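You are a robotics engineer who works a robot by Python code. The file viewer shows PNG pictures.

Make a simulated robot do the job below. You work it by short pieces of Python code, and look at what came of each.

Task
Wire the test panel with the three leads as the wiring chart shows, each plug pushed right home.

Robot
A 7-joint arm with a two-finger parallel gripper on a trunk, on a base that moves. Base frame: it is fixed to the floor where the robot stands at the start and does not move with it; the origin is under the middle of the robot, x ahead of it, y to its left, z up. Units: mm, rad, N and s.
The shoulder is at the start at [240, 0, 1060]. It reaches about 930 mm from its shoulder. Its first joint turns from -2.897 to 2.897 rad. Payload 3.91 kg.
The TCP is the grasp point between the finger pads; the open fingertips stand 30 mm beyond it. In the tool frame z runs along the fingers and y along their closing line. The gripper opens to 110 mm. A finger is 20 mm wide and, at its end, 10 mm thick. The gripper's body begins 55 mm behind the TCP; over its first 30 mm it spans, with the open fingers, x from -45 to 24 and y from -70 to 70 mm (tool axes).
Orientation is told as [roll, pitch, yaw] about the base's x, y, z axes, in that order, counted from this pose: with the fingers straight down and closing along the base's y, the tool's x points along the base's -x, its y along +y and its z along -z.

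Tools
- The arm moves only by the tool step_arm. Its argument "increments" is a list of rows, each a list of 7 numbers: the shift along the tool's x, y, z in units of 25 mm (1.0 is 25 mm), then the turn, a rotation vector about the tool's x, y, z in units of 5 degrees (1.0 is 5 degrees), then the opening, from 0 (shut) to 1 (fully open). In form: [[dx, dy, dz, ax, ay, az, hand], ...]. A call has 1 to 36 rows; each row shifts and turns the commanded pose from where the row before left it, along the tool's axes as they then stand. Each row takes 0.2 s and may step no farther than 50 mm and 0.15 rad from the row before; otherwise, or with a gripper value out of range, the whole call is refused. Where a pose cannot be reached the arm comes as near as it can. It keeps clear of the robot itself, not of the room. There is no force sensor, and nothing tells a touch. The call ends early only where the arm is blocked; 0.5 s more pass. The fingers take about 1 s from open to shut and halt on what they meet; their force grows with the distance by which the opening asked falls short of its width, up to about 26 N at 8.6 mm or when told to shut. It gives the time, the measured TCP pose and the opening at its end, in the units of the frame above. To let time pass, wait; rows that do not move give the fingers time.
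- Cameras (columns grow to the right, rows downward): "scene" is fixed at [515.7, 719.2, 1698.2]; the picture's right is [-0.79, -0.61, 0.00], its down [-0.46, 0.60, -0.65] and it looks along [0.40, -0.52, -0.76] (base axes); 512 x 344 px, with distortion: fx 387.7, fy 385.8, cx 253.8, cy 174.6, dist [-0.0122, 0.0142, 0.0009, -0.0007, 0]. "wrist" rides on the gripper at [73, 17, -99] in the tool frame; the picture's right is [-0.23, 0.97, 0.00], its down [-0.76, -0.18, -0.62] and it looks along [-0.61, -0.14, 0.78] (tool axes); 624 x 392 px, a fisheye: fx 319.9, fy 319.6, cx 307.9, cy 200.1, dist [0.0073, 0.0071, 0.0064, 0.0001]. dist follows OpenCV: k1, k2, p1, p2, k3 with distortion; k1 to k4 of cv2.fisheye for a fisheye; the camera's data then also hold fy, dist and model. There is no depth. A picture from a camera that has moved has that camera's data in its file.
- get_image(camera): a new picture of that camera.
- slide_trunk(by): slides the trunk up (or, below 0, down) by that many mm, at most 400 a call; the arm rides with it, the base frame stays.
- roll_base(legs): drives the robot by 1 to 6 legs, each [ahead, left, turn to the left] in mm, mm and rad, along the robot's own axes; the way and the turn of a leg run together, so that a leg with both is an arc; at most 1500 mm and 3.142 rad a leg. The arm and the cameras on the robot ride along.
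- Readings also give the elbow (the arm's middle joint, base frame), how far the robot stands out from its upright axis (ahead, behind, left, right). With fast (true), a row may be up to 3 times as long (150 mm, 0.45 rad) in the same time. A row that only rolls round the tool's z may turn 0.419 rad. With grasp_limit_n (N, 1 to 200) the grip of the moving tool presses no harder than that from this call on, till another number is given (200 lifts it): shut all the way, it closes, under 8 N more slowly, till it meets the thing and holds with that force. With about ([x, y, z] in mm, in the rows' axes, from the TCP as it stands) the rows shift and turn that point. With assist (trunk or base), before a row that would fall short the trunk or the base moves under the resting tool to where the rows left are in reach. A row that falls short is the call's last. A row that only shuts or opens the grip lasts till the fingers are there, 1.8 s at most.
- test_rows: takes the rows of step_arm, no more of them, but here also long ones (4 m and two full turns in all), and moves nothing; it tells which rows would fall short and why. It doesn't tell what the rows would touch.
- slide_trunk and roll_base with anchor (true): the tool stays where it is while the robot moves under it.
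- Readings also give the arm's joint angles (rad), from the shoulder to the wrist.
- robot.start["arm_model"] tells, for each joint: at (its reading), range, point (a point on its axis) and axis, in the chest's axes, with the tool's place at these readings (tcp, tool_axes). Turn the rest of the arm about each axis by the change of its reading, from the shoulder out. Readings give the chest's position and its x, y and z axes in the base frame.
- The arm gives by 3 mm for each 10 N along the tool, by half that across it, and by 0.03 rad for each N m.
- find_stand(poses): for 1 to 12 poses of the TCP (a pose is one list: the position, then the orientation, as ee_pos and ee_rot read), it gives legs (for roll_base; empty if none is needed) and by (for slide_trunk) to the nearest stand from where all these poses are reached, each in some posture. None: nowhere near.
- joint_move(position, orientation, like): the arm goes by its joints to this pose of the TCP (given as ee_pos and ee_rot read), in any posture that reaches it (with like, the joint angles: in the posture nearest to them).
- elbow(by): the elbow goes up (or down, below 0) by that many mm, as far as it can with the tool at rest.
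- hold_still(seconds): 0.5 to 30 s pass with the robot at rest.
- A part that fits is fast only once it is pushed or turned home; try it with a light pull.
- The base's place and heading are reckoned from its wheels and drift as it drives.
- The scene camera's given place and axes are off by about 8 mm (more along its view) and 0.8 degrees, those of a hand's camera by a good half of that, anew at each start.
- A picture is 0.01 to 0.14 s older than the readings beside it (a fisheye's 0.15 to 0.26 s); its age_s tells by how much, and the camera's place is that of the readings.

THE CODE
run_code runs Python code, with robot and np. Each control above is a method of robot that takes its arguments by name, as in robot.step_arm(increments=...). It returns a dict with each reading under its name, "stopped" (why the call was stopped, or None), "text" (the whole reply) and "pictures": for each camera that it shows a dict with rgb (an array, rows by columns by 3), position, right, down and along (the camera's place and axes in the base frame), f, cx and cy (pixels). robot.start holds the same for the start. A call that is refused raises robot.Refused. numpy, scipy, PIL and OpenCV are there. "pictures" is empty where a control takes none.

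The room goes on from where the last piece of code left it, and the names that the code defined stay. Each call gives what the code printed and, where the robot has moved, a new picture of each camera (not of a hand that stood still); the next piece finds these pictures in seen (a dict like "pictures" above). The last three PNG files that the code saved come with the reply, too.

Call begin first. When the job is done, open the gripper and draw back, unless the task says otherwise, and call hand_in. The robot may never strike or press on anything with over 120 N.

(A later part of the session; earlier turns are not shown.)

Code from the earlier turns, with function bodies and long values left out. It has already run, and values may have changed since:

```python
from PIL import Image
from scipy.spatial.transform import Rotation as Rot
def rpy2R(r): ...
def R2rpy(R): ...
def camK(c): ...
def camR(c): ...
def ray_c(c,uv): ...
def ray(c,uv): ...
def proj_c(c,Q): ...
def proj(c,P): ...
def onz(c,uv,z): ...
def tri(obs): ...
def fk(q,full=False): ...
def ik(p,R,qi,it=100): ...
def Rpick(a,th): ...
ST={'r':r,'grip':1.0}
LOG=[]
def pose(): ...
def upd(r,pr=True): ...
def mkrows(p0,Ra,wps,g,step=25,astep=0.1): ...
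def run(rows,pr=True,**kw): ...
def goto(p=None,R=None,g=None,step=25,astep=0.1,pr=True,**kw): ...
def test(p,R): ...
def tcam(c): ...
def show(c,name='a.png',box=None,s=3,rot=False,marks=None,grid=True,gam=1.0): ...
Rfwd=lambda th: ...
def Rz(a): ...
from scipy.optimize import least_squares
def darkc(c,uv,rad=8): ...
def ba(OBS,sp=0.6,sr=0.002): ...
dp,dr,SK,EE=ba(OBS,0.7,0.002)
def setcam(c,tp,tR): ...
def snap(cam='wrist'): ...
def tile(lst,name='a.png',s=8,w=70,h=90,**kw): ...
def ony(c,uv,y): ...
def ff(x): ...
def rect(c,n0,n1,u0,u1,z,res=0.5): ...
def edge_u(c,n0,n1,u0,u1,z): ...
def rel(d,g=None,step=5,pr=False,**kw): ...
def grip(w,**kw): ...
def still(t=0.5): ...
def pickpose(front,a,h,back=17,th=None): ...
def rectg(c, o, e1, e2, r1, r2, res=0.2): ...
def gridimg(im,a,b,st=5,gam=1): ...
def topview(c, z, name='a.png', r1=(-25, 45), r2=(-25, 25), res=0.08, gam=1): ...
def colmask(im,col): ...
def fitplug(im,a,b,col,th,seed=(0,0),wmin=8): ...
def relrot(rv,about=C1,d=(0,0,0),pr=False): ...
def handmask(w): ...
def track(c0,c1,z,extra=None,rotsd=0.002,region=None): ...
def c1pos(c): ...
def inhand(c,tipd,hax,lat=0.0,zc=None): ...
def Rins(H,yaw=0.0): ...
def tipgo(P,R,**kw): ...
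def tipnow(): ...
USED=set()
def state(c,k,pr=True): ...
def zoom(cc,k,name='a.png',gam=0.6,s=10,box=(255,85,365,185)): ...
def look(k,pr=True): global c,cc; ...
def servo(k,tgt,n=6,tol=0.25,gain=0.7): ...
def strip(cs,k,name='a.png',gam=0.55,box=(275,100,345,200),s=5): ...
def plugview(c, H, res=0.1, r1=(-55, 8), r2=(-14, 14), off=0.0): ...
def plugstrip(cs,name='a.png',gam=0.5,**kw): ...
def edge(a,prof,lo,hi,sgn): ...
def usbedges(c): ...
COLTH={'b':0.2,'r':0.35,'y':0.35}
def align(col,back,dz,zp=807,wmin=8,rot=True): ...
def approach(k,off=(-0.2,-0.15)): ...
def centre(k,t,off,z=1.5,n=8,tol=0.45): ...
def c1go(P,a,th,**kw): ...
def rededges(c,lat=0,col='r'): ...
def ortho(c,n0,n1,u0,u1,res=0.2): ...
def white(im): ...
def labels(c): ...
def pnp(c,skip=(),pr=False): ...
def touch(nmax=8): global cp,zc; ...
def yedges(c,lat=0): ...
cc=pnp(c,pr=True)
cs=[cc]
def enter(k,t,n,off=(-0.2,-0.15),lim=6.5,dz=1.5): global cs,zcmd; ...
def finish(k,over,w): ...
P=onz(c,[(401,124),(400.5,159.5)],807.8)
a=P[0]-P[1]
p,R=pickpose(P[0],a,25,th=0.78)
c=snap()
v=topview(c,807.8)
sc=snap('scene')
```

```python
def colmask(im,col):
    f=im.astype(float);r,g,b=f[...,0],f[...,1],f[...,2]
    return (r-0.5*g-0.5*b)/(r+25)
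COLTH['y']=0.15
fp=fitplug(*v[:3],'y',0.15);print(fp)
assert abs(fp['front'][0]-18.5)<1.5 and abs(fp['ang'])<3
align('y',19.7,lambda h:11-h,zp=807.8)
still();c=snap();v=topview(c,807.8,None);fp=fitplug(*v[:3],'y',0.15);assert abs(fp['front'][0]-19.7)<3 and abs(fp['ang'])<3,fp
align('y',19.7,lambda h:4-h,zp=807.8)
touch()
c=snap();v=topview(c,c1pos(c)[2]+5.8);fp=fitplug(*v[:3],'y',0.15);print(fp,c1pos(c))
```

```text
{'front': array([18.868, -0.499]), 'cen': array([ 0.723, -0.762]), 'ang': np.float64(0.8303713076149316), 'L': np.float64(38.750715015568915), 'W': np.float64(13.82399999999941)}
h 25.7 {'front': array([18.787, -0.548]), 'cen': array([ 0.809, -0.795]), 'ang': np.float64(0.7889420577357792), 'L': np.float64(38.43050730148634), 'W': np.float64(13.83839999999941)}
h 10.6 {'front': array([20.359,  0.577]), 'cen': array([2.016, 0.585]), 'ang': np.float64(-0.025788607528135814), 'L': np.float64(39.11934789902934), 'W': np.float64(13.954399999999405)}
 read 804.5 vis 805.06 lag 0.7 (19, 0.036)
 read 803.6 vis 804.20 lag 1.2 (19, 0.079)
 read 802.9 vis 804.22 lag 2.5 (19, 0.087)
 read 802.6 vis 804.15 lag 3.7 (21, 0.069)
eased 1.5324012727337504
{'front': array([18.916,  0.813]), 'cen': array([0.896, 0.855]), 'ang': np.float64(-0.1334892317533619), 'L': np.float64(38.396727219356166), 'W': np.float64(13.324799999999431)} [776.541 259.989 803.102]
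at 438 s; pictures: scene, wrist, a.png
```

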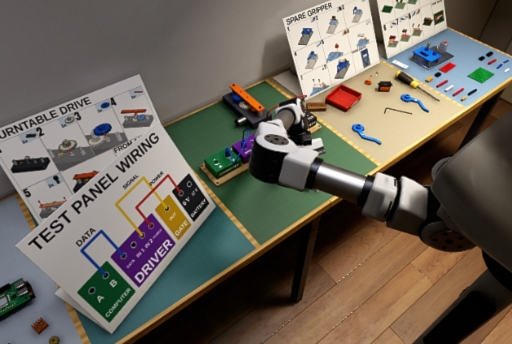

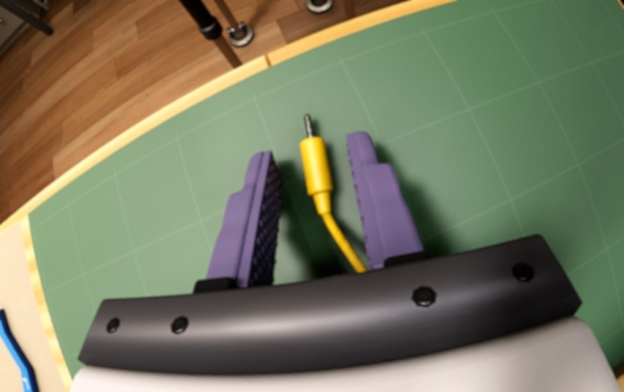

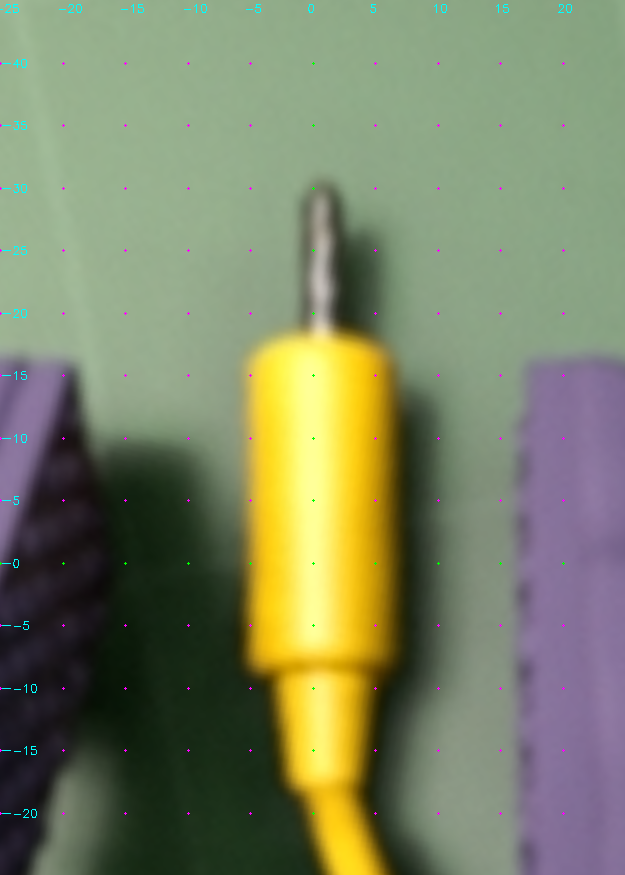

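```python
rel(-1.3*v[4]+0.5*v[5]+[0,0,-0.9]);still();c=snap()
H=inhand(c,32.0,5.8,0.0)
def plen(x):
    im,a,b=plugview(x,H,off=0,res=0.05,r1=(-56,6));m=colmask(im,'y');row=(a<-18)&(a>-34);w=np.clip(m[row].mean(0),0,0.3);lat=(w*b).sum()/w.sum()
    e=yedges(x,lat);return round(lat,1),e,round(e[1]-e[2],2),round(e[1]-e[3],2)
for x in LOG[-9:]: print(x['id'],c1pos(x),plen(x))
```

```text
267 [777.317 260.636 812.778] (np.float64(1.7), (0.15, -15.61, -40.65, -50.8), 25.04, 35.19)
268 [776.538 260.847 805.631] (np.float64(1.2), (-2.18, -14.36, -40.5, -51.0), 26.14, 36.64)
269 [775.768 260.631 804.479] (np.float64(1.2), (-2.04, -14.03, -40.35, -51.0), 26.32, 36.97)
270 [776.533 261.01  803.605] (np.float64(1.1), (-1.31, -13.75, -40.2, -51.0), 26.45, 37.25)
271 [776.145 260.807 802.896] (np.float64(1.0), (-0.92, -13.38, -40.05, -50.8), 26.67, 37.42)
272 [776.601 261.096 802.612] (np.float64(0.8), (-1.06, -13.29, -39.95, -51.0), 26.66, 37.71)
273 [776.541 259.989 803.102] (np.float64(0.9), (-1.39, -13.69, -40.15, -50.85), 26.46, 37.16)
274 [776.541 259.989 803.102] (np.float64(0.9), (-1.43, -13.68, -40.15, -50.8), 26.47, 37.12)
275 [777.474 261.115 804.23 ] (np.float64(0.4), (0.02, -12.35, -38.8, -51.0), 26.45, 38.65)
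at 439 s; pictures: scene, wrist
```

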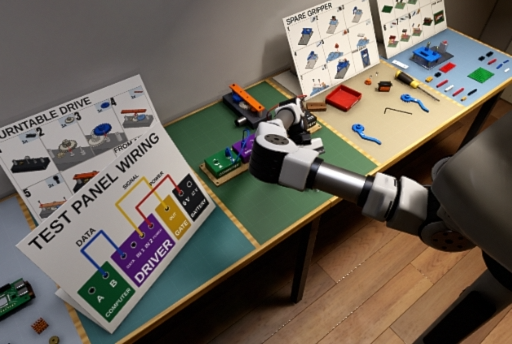

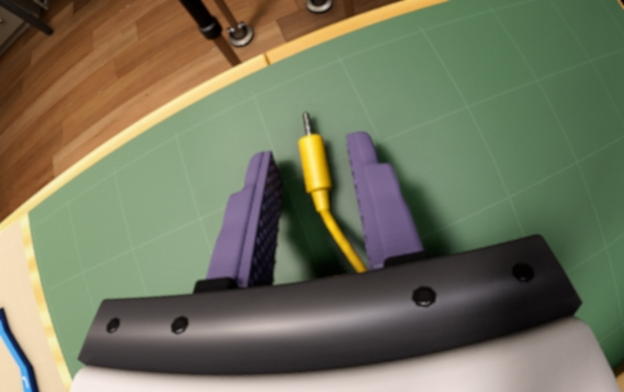

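```python
rel([0,0,-1.3]);still();c=snap();r_=plen(c);print(c1pos(c),r_)
if r_[2]<26.58:
    rel([0,0,-0.9]);still();c=snap();r_=plen(c);print(c1pos(c),r_)
cp=c
v=topview(c,c1pos(c)[2]+5.8);fp=fitplug(*v[:3],'y',0.15);print(fp)
```

```text
[777.256 261.28  801.592] (np.float64(0.3), (0.27, -11.84, -38.65, -51.0), 26.81, 39.16)
{'front': array([20.839,  0.18 ]), 'cen': array([2.664, 0.194]), 'ang': np.float64(-0.04503156117482357), 'L': np.float64(38.71879339864908), 'W': np.float64(13.306399999999433)}
at 440 s; pictures: scene, wrist, a.png
```

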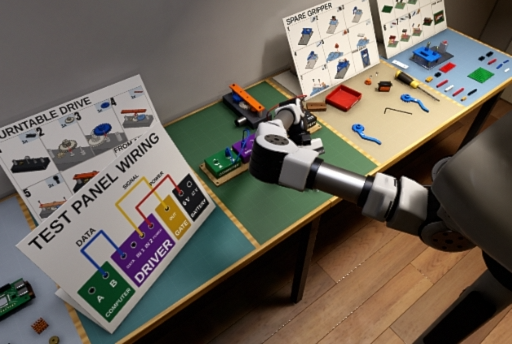

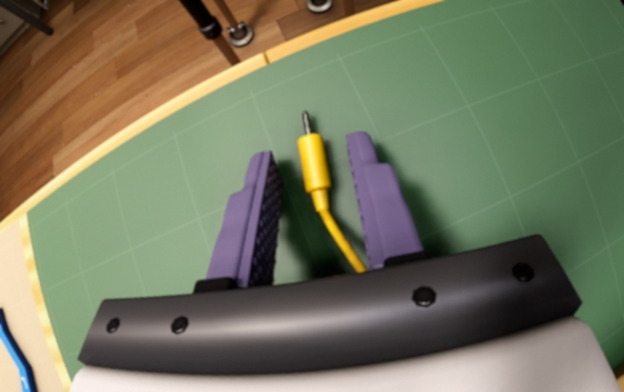

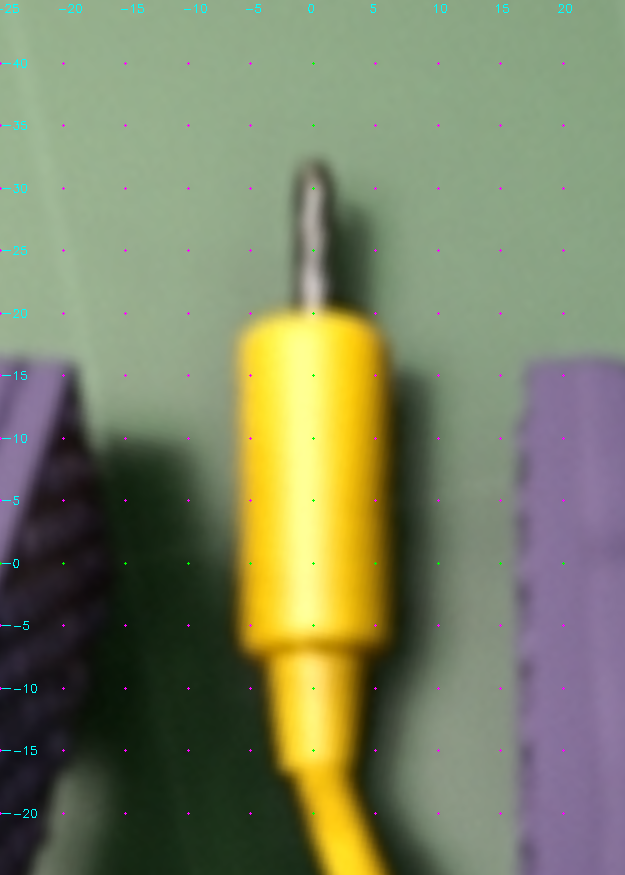

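```python
grip(17);grip(0);still();cg=snap();print(cg['id'],c1pos(cg),cg['w'])
H=inhand(cg,32.3,5.8,0.0);print(H);REF=cg
rel([0,0,10],step=3);rel([-5,0,50],step=10);still();c=snap();print(c['id'],c['w'])
for x in (cp,REF,c): print(yedges(x,0))
plugstrip([cp,REF,c],'b.png',res=0.08,off=0,r1=(-58,6))
Ri=Rins(H)
tipgo([815,285,890],Rz(-0.1)@Rfwd(0.05),step=12,astep=0.07)
tipgo([905,310,885],Ri,step=12,astep=0.07);still();c=snap();show(c,'a.png',s=2,rot=True)
```

```text
t 440.3 p [791.896 257.543 828.3  ] z [-0.691  0.14  -0.71 ] x [-0.696  0.14   0.705] w 17.5 q [-0.604  1.641  1.974  1.595  0.988  1.763  2.436] stop None
t 441.1 p [791.896 257.543 828.3  ] z [-0.691  0.14  -0.71 ] x [-0.696  0.14   0.705] w 10.8 q [-0.604  1.641  1.974  1.595  0.988  1.763  2.436] stop None
277 [777.249 261.301 801.642] 10.8
{'tip': array([18.7  ,  0.853, 47.552]), 'a': array([0.709, 0.   , 0.705]), 'up': array([ 0.705,  0.   , -0.709])}
278 10.8
(0.02, -12.15, -38.9, -51.0)
(0.16, -12.31, -39.15, -49.7)
(0.11, -12.29, -39.1, -48.6)
t 447.5 p [829.404 284.931 938.2  ] z [ 0.051 -0.01  -0.999] x [-0.994  0.095 -0.052] w 10.8 q [-1.009  1.873  1.641  2.093  1.381  1.33   2.183] stop None
t 450.1 p [883.095 308.842 933.6  ] z [ 0.709  0.005 -0.705] x [-0.705 -0.004 -0.709] w 10.8 q [-1.161  1.792  1.754  2.356  2.367  1.094  1.641] stop None
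at 451 s; pictures: scene, wrist, b.png, a.png
```

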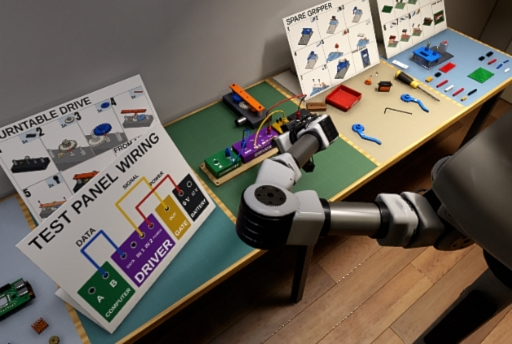

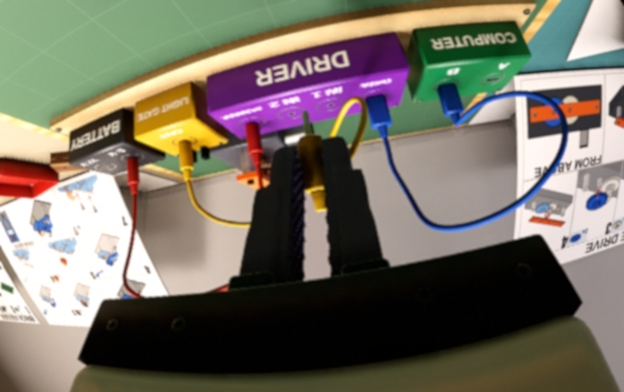

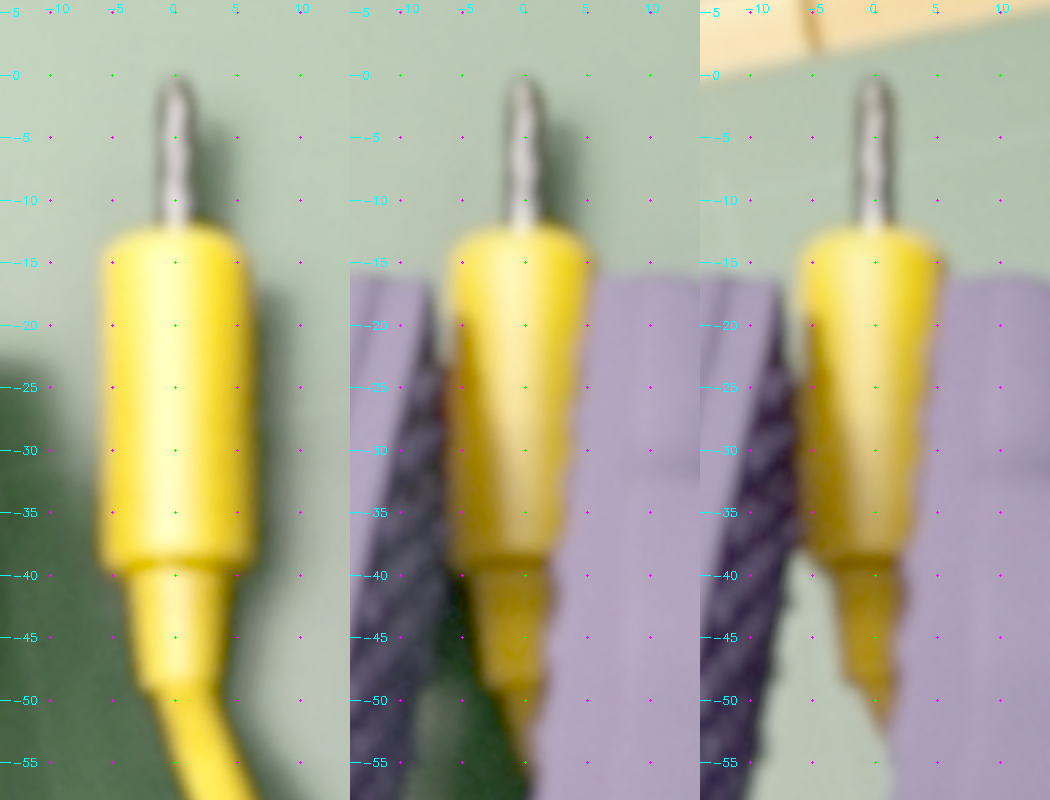

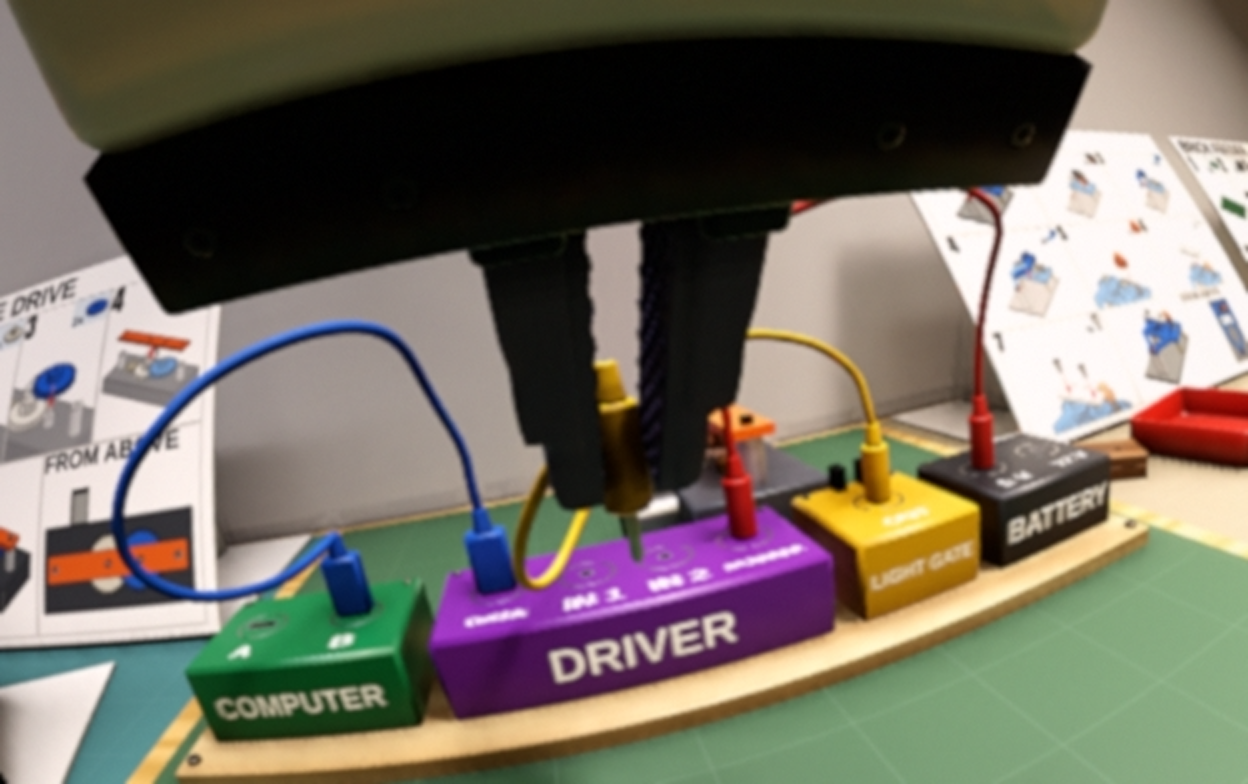

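```python
sc=snap('scene');s1=show(sc,None,box=(200,80,340,190),s=5)
tipgo([915,295,925],Ri,step=10)
tipgo([970,292,920],Ri,step=8);still();c=snap();show(c,'a.png',s=2,rot=True)
sc=snap('scene');s2=show(sc,None,box=(200,80,340,190),s=5);Image.fromarray(np.hstack([s1,s2])).save('b.png')
```

```text
t 452.0 p [897.459 293.921 972.2  ] z [ 0.714  0.013 -0.7  ] x [-0.7   -0.011 -0.714] w 10.8 q [-1.119  1.85   1.663  2.325  2.253  1.122  1.649] stop None
t 453.8 p [949.742 290.07  964.4  ] z [ 0.71   0.013 -0.704] x [-0.704 -0.014 -0.71 ] w 10.8 q [-1.023  1.831  1.702  2.15   2.229  1.068  1.719] stop None
at 454 s; pictures: scene, wrist, a.png, b.png
```

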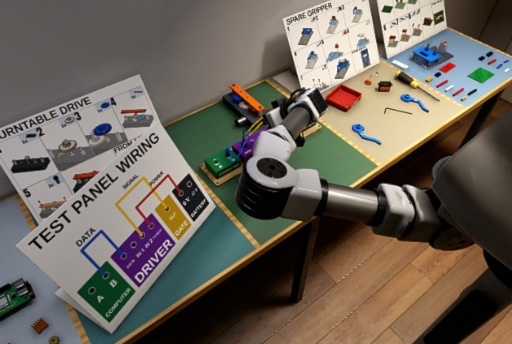

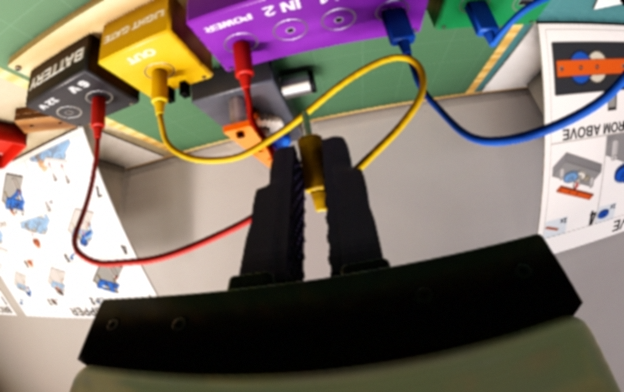

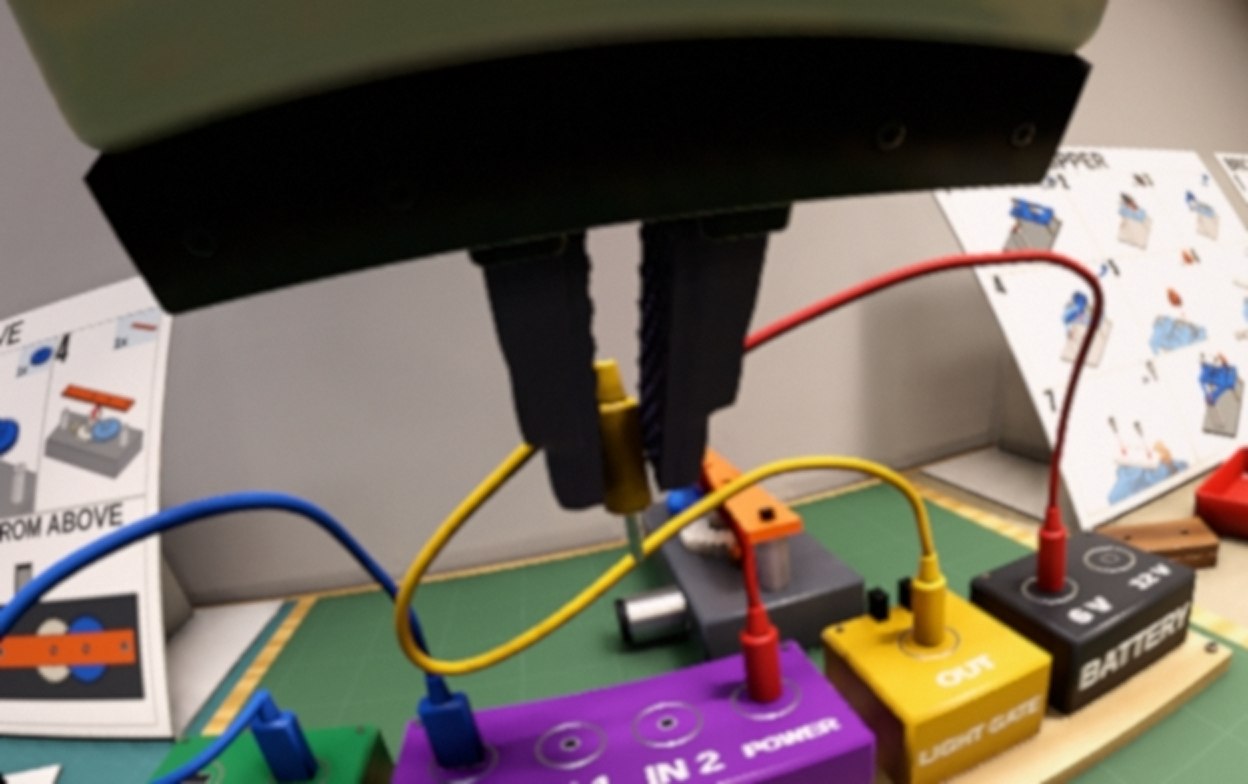

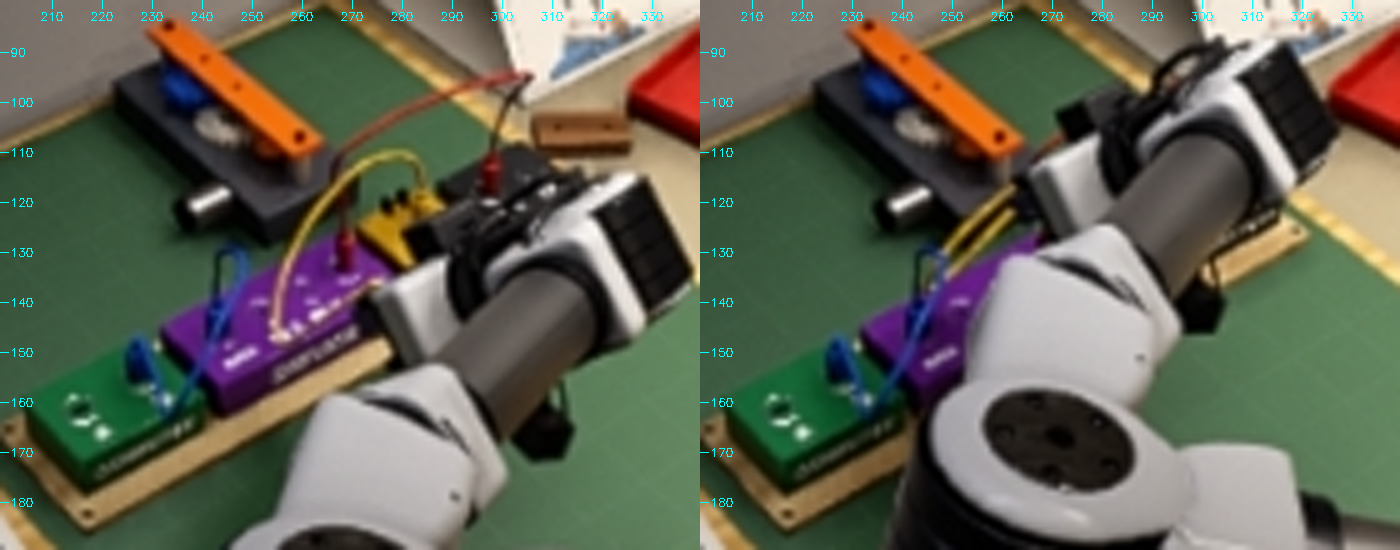

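```python
tipgo([925,280,922],Ri,step=10);tipgo([925,280,878],Ri,step=8)
os=[]
for n in (925,955,980,1000):
    if n>925: tipgo([n,283,878],Ri,step=5)
    still();c=snap();os.append(show(c,None,s=1,rot=True))
Image.fromarray(np.vstack([np.hstack(os[:2]),np.hstack(os[2:])])).save('a.png')
show(c,'c.png',s=2,rot=True)
sc=snap('scene');show(sc,'b.png',box=(200,80,340,190),s=7)
```

```text
t 455.7 p [901.095 281.231 972.   ] z [ 0.705  0.007 -0.709] x [-0.709 -0.002 -0.705] w 10.8 q [-1.07   1.861  1.669  2.299  2.231  1.131  1.644] stop None
t 457.3 p [908.391 277.184 922.   ] z [ 0.71   0.011 -0.704] x [-0.704 -0.011 -0.71 ] w 10.8 q [-1.023  1.777  1.785  2.279  2.386  1.136  1.578] stop None
t 459.4 p [933.031 281.226 925.5  ] z [ 0.71   0.009 -0.704] x [-0.704 -0.011 -0.71 ] w 10.8 q [-1.004  1.77   1.775  2.199  2.354  1.1    1.635] stop None
t 461.6 p [960.49  280.875 923.4  ] z [ 0.71   0.011 -0.704] x [-0.704 -0.011 -0.71 ] w 10.8 q [-0.962  1.765  1.784  2.108  2.334  1.066  1.674] stop None
t 463.2 p [979.568 282.907 926.3  ] z [ 0.71   0.011 -0.704] x [-0.704 -0.011 -0.71 ] w 10.8 q [-0.937  1.766  1.784  2.046  2.309  1.04   1.709] stop None
at 464 s; pictures: scene, wrist, a.png, c.png, b.png
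```

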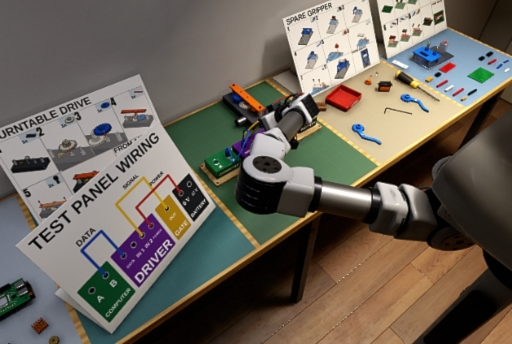

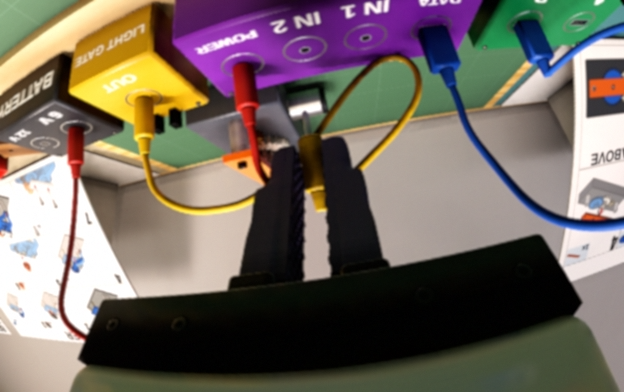

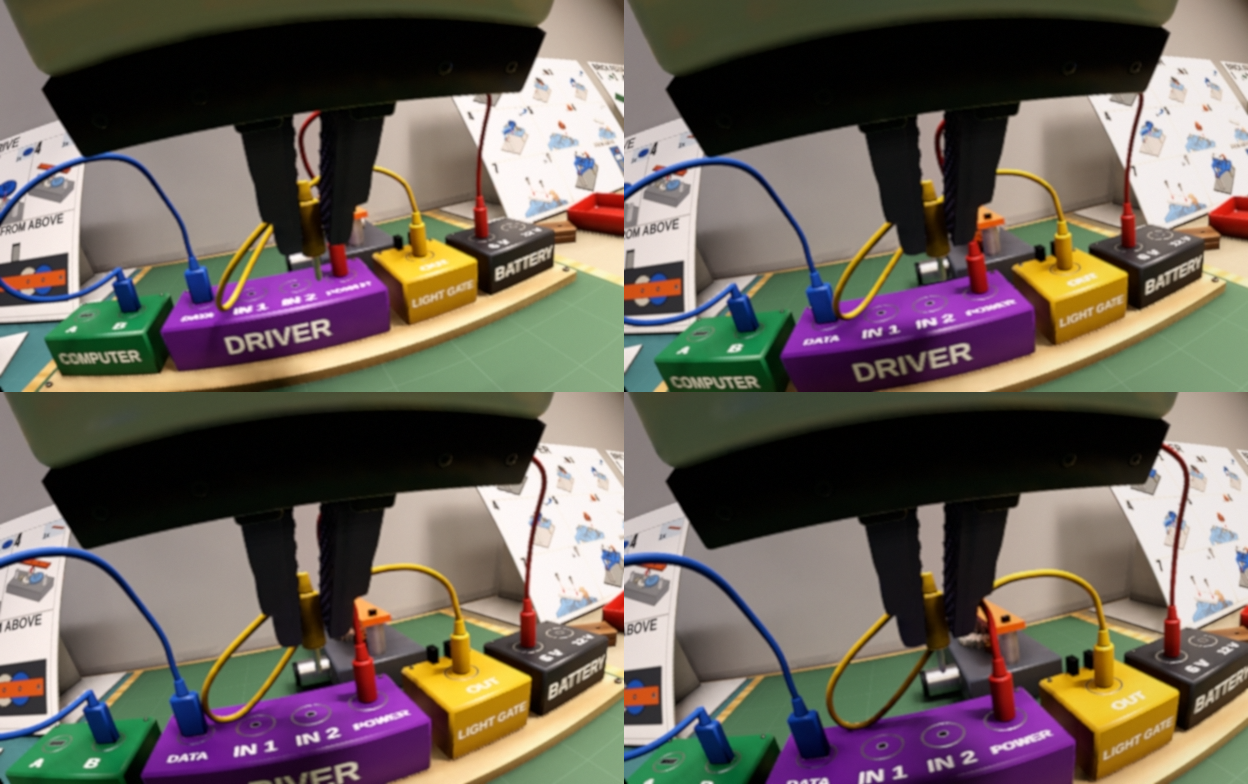

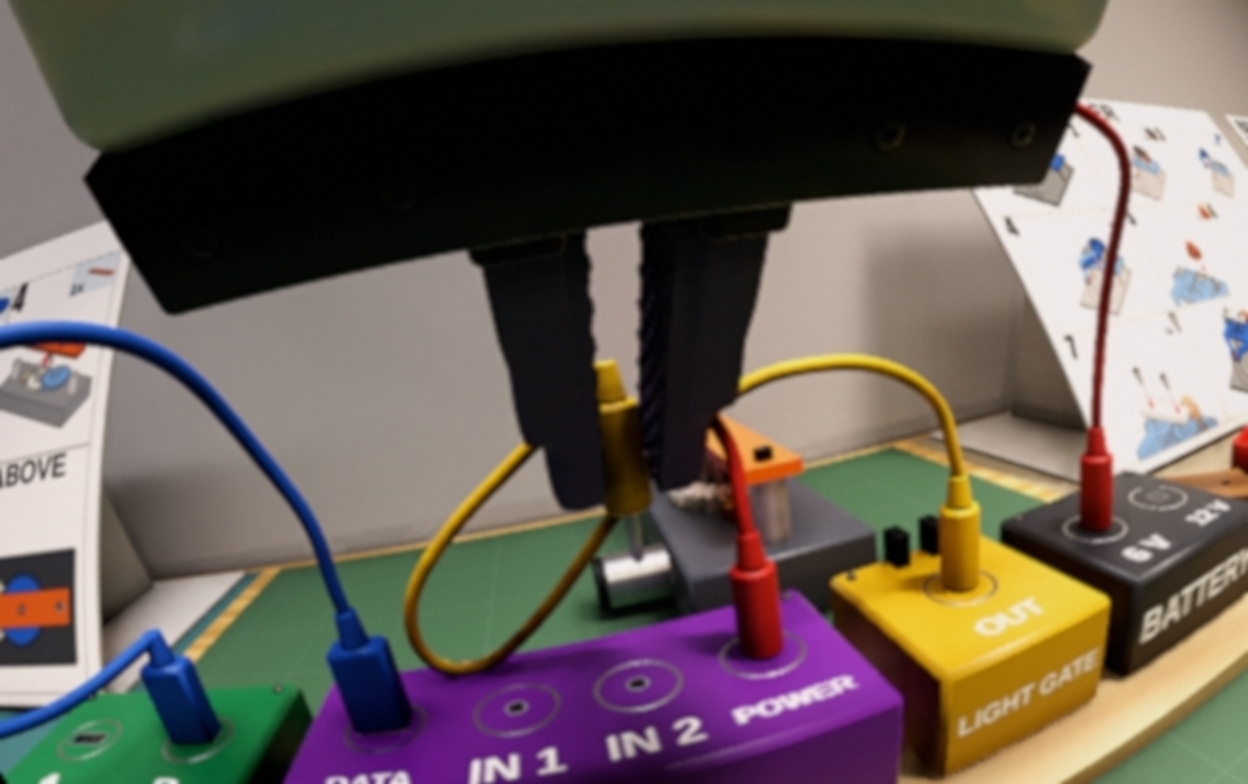

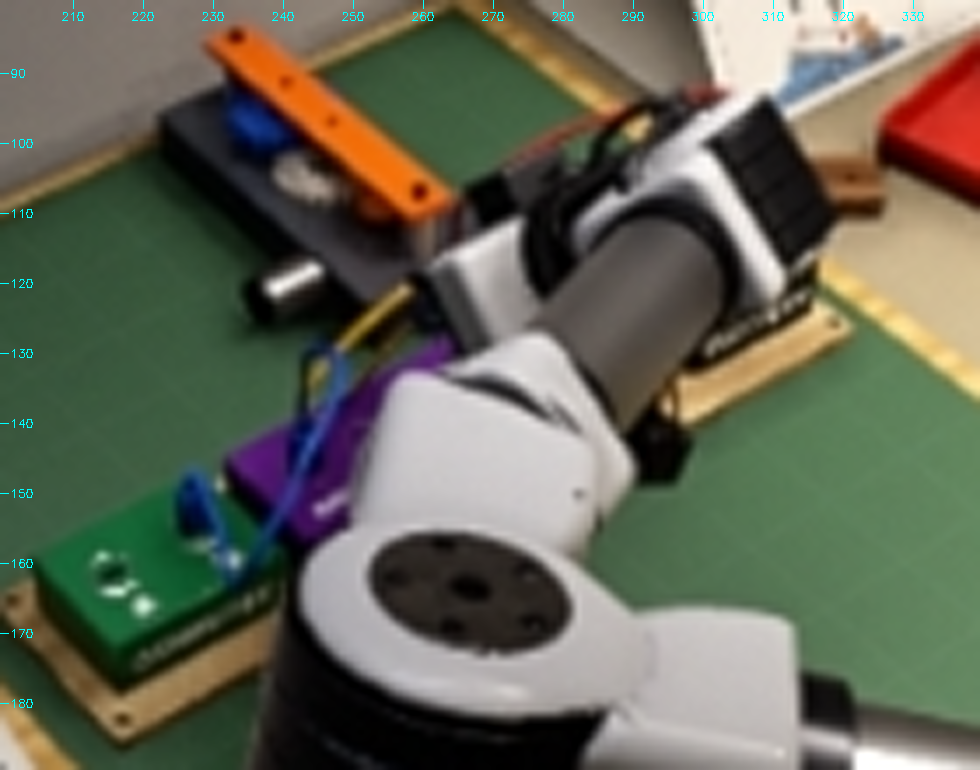

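```python
still();c=snap();cc=pnp(c,pr=True);t,a,yaw=state(cc,'IN2')
rel(np.array([-1,0,20])-t,step=4);still();c=snap();cc=pnp(c,pr=True);t,a,yaw=state(cc,'IN2')
rel(np.array([-1,0,10])-t,step=4);still();c=snap();cc=pnp(c,pr=True);t,a,yaw=state(cc,'IN2');state(pnp(c,skip=('IN2',),pr=True),'IN2')
show(cc,'a.png',s=2,marks=proj(cc,np.array([SK['IN2']])))
plugstrip([REF,c],'b.png',res=0.08,off=0,r1=(-56,16));print(yedges(c))
```

```text
{'A': [-0.09, 0.1], 'IN1': [0.22, -0.15], 'IN2': [0.17, -0.18], 'LIN2': [-0.18, -0.01], 'LOUT': [-0.1, 0.07], 'LPOW': [-0.03, 0.11], 'LV12': [0.01, -0.08], 'LV6': [0.08, 0.05]} [ 0.445 -0.93  -0.975 -0.176  4.54   2.046]
id 288 tip-socket [-0.422 -6.053 34.795] axis [-0.004  0.    -1.   ] yaw 0.0045
{'A': [-0.07, 0.21], 'IN1': [0.33, -0.18], 'IN2': [0.02, -0.18], 'LB': [0.08, -0.12], 'LDATA': [-0.03, -0.05], 'LIN1': [-0.16, 0.06], 'LIN2': [-0.06, 0.11], 'LOUT': [-0.05, 0.05], 'LPOW': [0.13, 0.12], 'LV12': [-0.15, -0.08], 'LV6': [0.13, 0.03]} [ 0.882 -1.08  -1.024 -0.17   4.427  1.267]
id 289 tip-socket [-1.52  -0.199 20.362] axis [-0.004  0.    -1.   ] yaw 0.0045
{'A': [0.43, 0.13], 'IN1': [0.61, -0.24], 'IN2': [-0.41, -0.25], 'LB': [-0.17, -0.03], 'LDATA': [-0.07, -0.05], 'LIN1': [-0.05, 0.05], 'LIN2': [0.03, 0.11], 'LOUT': [-0.02, 0.04], 'LPOW': [0.25, 0.08], 'LV6': [-0.06, -0.02]} [ 0.543 -1.146 -0.971  1.512  5.669  2.452]
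id 290 tip-socket [-0.076  0.35   8.521] axis [-0.005  0.001 -1.   ] yaw 0.0055
{'A': [0.37, 0.02], 'IN1': [0.52, -0.43], 'LB': [-0.13, -0.01], 'LDATA': [-0.12, -0.04], 'LIN1': [-0.08, 0.08], 'LIN2': [-0.01, 0.08], 'LOUT': [-0.03, 0.02], 'LPOW': [0.22, 0.06], 'LV6': [-0.12, -0.07]} [ 0.323 -1.116 -0.962  1.388  1.209  2.484]
id 290 tip-socket [-0.087  0.375  8.621] axis [-0.     0.001 -1.   ] yaw 0.0056
(-0.13, -13.22, -36.05, -46.6)
at 467 s; pictures: scene, wrist, a.png, b.png
```

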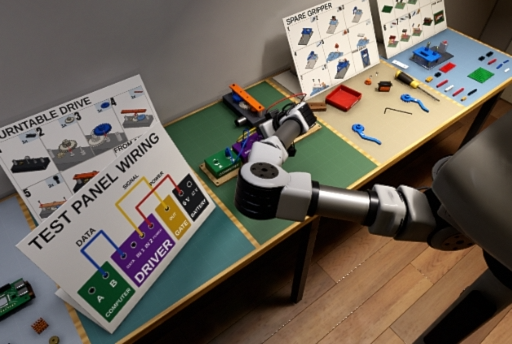

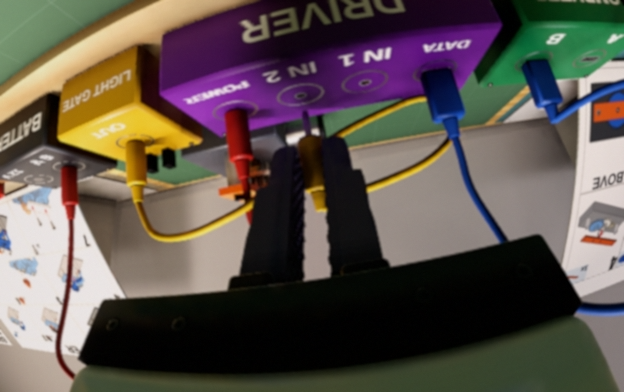

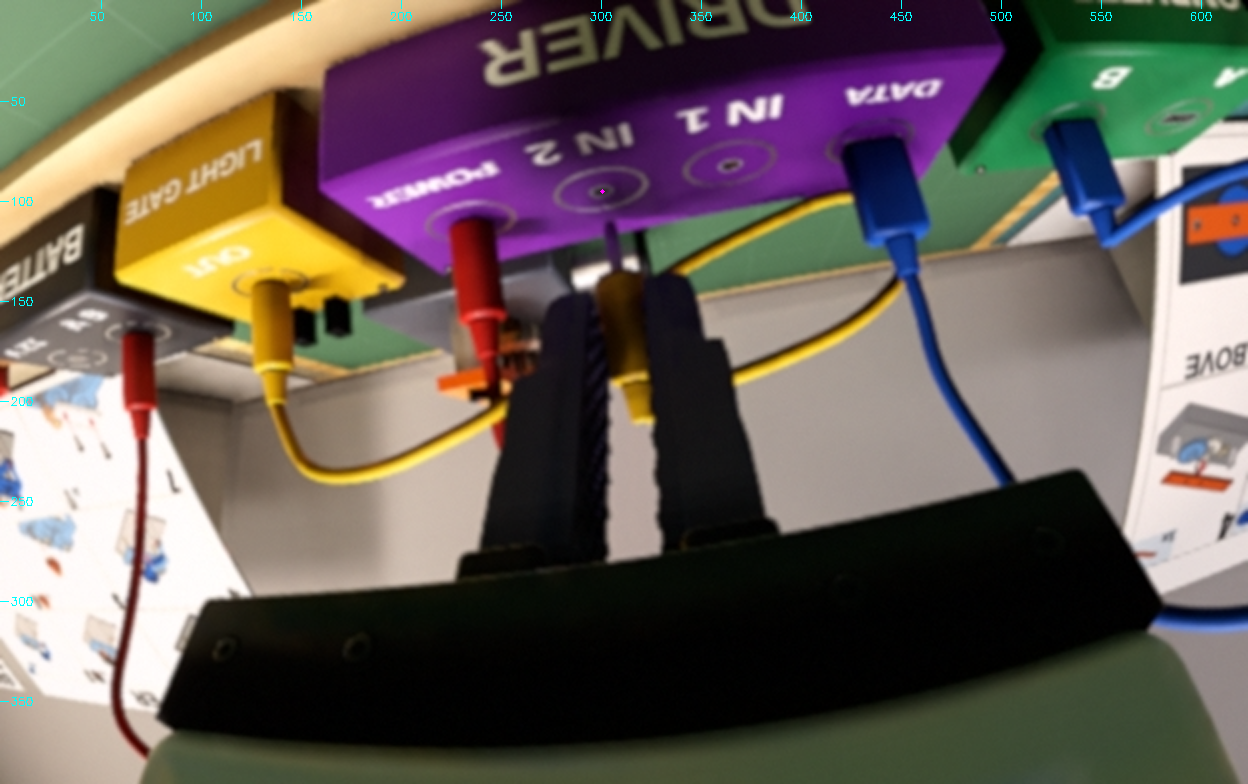

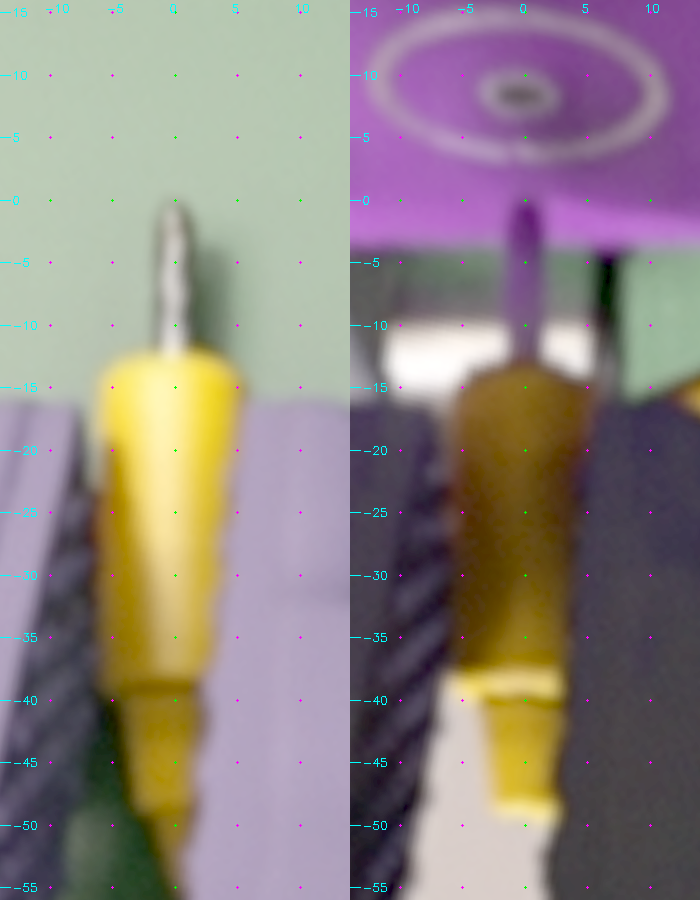

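```python
off=(-0.9,0.1)
t=look('IN2')[0]
for z in (5,3,2):
    rel((np.array([off[0],off[1],z])-t)*[0.5,0.5,1]);t=look('IN2')[0]
t,ok=centre('IN2',t,off,z=1.7,n=5,tol=0.5);zcmd=t[2]
t=enter('IN2',t,5,off=off,lim=1.9,dz=1.1)
plugstrip(cs[-4:],res=0.08,off=0,r1=(-54,12),r2=(-14,14))
```

```text
id 291 tip-socket [-0.044  0.425  8.656] axis [-0.     0.001 -1.   ] yaw 0.0057
id 292 tip-socket [-0.841 -0.379  4.803] axis [-0.001  0.001 -1.   ] yaw 0.0059
id 293 tip-socket [-1.69   0.771  2.588] axis [-0.003 -0.002 -1.   ] yaw 0.0007
id 294 tip-socket [-0.95   0.132  2.636] axis [-0.003 -0.002 -1.   ] yaw 0.0011
id 295 tip-socket [-1.143  0.084  1.365] axis [-0.003 -0.002 -1.   ] yaw 0.0011
   over -0.2 9
id 296 tip-socket [-1.237  0.002  0.41 ] axis [-0.003 -0.002 -1.   ] yaw 0.0004
   over -0.0 9
id 297 tip-socket [-0.573 -0.64  -0.438] axis [-0.003 -0.002 -1.   ] yaw 0.0003
   over 0.2 9
id 298 tip-socket [-1.425  0.005 -1.648] axis [-0.004 -0.002 -1.   ] yaw 0.0009
   over 0.1 9
id 299 tip-socket [-1.321  0.008 -2.596] axis [-0.003 -0.003 -1.   ] yaw 0.0
   over 0.3 9
at 476 s; pictures: scene, wrist, a.png
```

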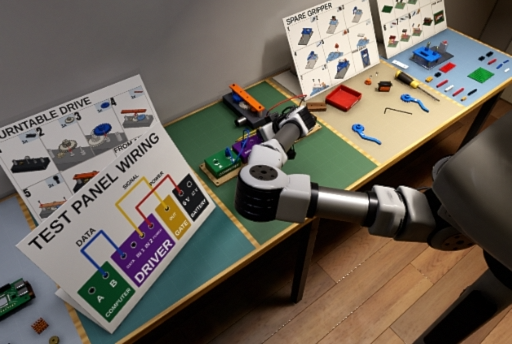

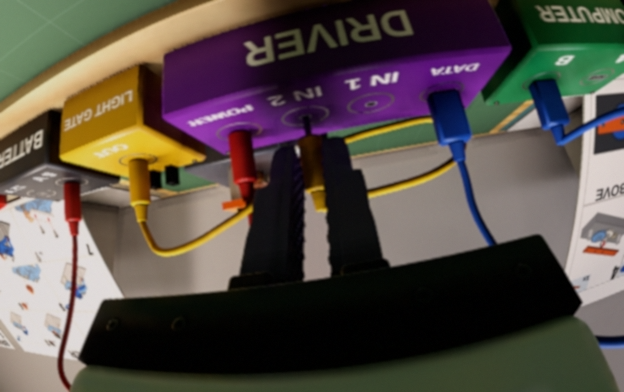

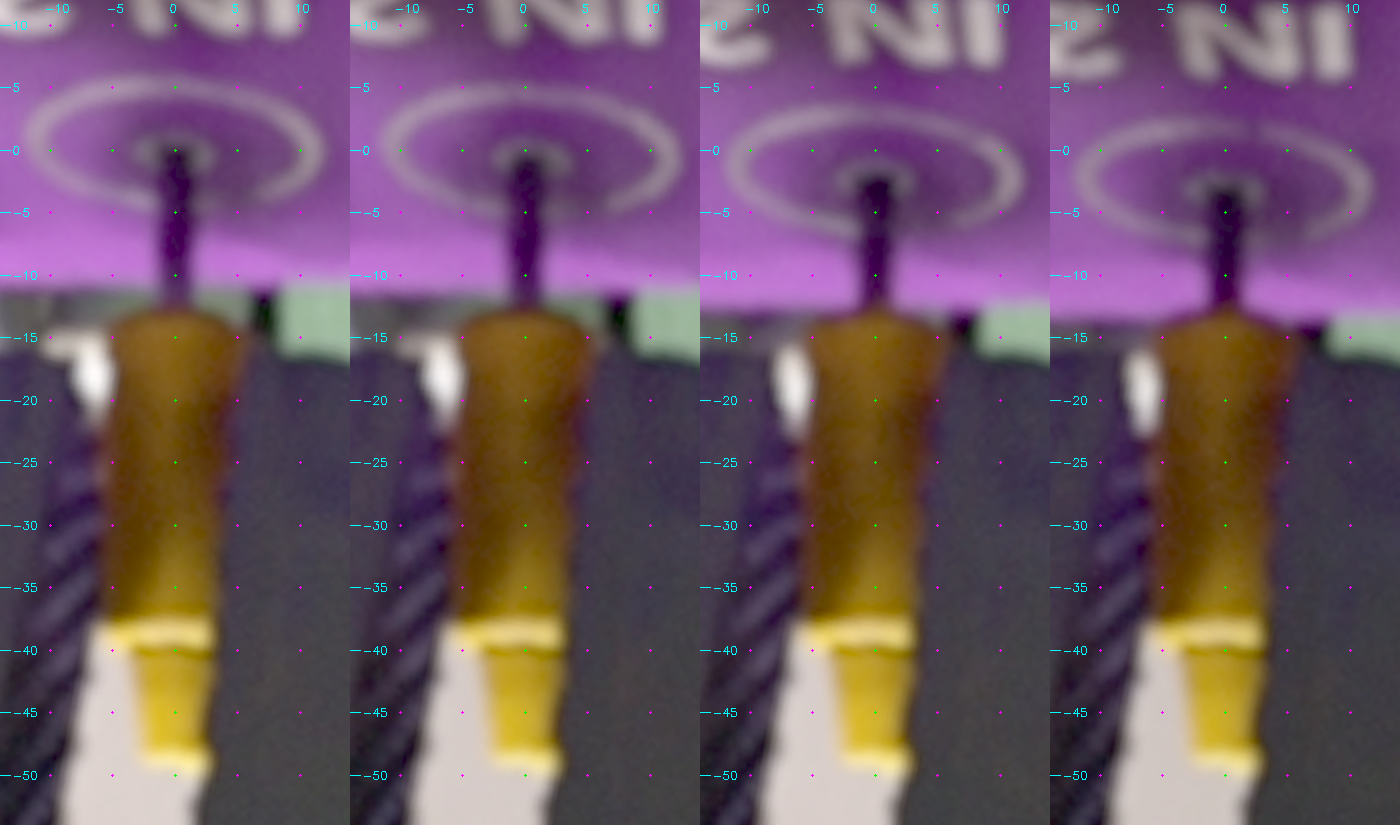

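```python
t=enter('IN2',t,14,lim=7.0)
plugstrip(cs[-4:],res=0.08,off=0,r1=(-54,8),r2=(-14,14))
```

```text
id 300 tip-socket [-1.331 -0.023 -3.323] axis [-0.001 -0.001 -1.   ] yaw 0.001
   over 1.0 9
id 301 tip-socket [-1.211 -0.023 -4.065] axis [-0.001 -0.    -1.   ] yaw 0.0004
   over 1.8 9
id 302 tip-socket [-1.176 -0.023 -4.467] axis [ 0.    -0.001 -1.   ] yaw 0.0
   over 2.9 9
id 303 tip-socket [-1.31  -0.01  -6.377] axis [-0.002 -0.002 -1.   ] yaw 0.0002
   over 2.5 9
Traceback (most recent call last):
  File "code73", line 21, in pnp
    tp0,tR0=c['tp'],c['tR'];c1=pnp0(c,skip)
                               ~~~~^^^^^^^^
  File "code27", line 24, in pnp
    s=least_squares(f,np.zeros(6),x_scale=[1,1,1,.01,.01,.01],loss='soft_l1');f(s.x)
  File "code27", line 23, in f
    return np.r_[((proj(c,P)-Q)/0.15).ravel(),x[3:]/0.004,x[:3]/3]
                   ~~~~^^^^^
  File "code2", line 36, in proj
    o=proj_c(c,Q); return o[0] if np.ndim(P)==1 else o
                          ~^^^
IndexError: index 0 is out of bounds for axis 0 with size 0
at 481 s; pictures: scene, wrist
```

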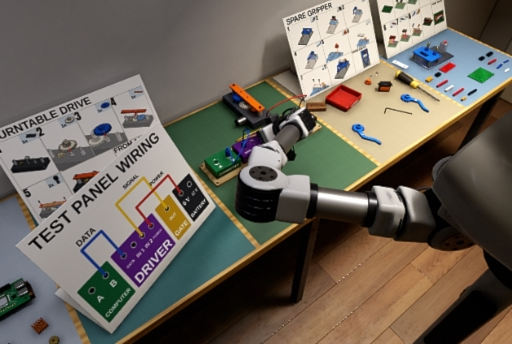

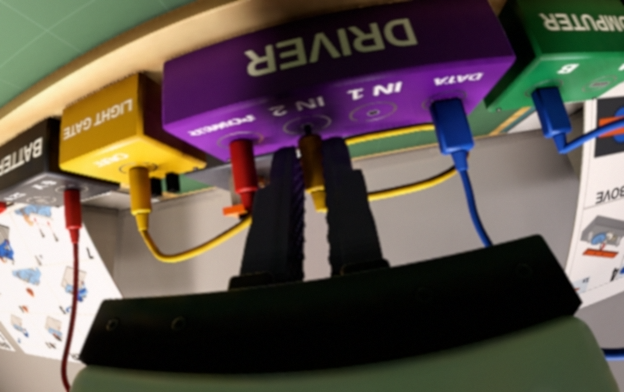

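```python
LASTC=cc['corr']/[1,1,1,1000,1000,1000]
def pnp(c,skip=(),pr=False):
    tp0,tR0=c['tp'],c['tR'];c2=dict(c);x0=LASTC.copy()
    def put(x): setcam(c2,tp0+x[:3],Rot.from_rotvec(x[3:]).as_matrix()@tR0)
    for it in range(2):
        put(x0);ob=labels(c2);P=np.array([o[1] for o in ob]);Q=np.array([o[2] for o in ob])
        def f(x):
            put(x);return np.r_[((proj(c2,P)-Q)/0.15).ravel(),x[3:]/0.003,x[:3]/4]
        x0=least_squares(f,x0,x_scale=[1,1,1,.01,.01,.01],loss='soft_l1').x
    put(x0);c2['fit']={o[0]:0 for o in ob};c2['corr']=x0*[1,1,1,1000,1000,1000];return c2
t=look('IN2')[0];print(zcmd,t[2]-zcmd)
t=enter('IN2',t,10,lim=7.0)
plugstrip(cs[-4:],res=0.08,off=0,r1=(-54,8),r2=(-14,14))
```

```text
id 305 tip-socket [-1.282 -0.04  -7.304] axis [ 0. -0. -1.] yaw 0.0006
-10.363575579314329 3.0598589304712505
id 306 tip-socket [-1.245 -0.007 -7.573] axis [ 0.004 -0.003 -1.   ] yaw -0.002
   over 4.3 7
id 307 tip-socket [-1.24  -0.02  -8.365] axis [ 0.008 -0.001 -1.   ] yaw -0.001
   over 5.0 7
id 308 tip-socket [-1.262 -0.027 -9.068] axis [ 0.01  -0.001 -1.   ] yaw -0.0012
   over 5.8 7
id 309 tip-socket [-1.259 -0.033 -9.721] axis [ 0.014 -0.001 -1.   ] yaw -0.001
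   over 6.6 7
id 310 tip-socket [ -1.289  -0.063 -12.7  ] axis [ 0.011 -0.001 -1.   ] yaw -0.0011
   over 5.2 7
id 311 tip-socket [ -1.281  -0.07  -13.655] axis [ 0.012 -0.001 -1.   ] yaw -0.0006
   over 5.7 6
id 312 tip-socket [ -1.28   -0.074 -13.661] axis [ 0.013 -0.001 -1.   ] yaw -0.0008
   over 7.2 6
at 488 s; pictures: scene, wrist, a.png
```

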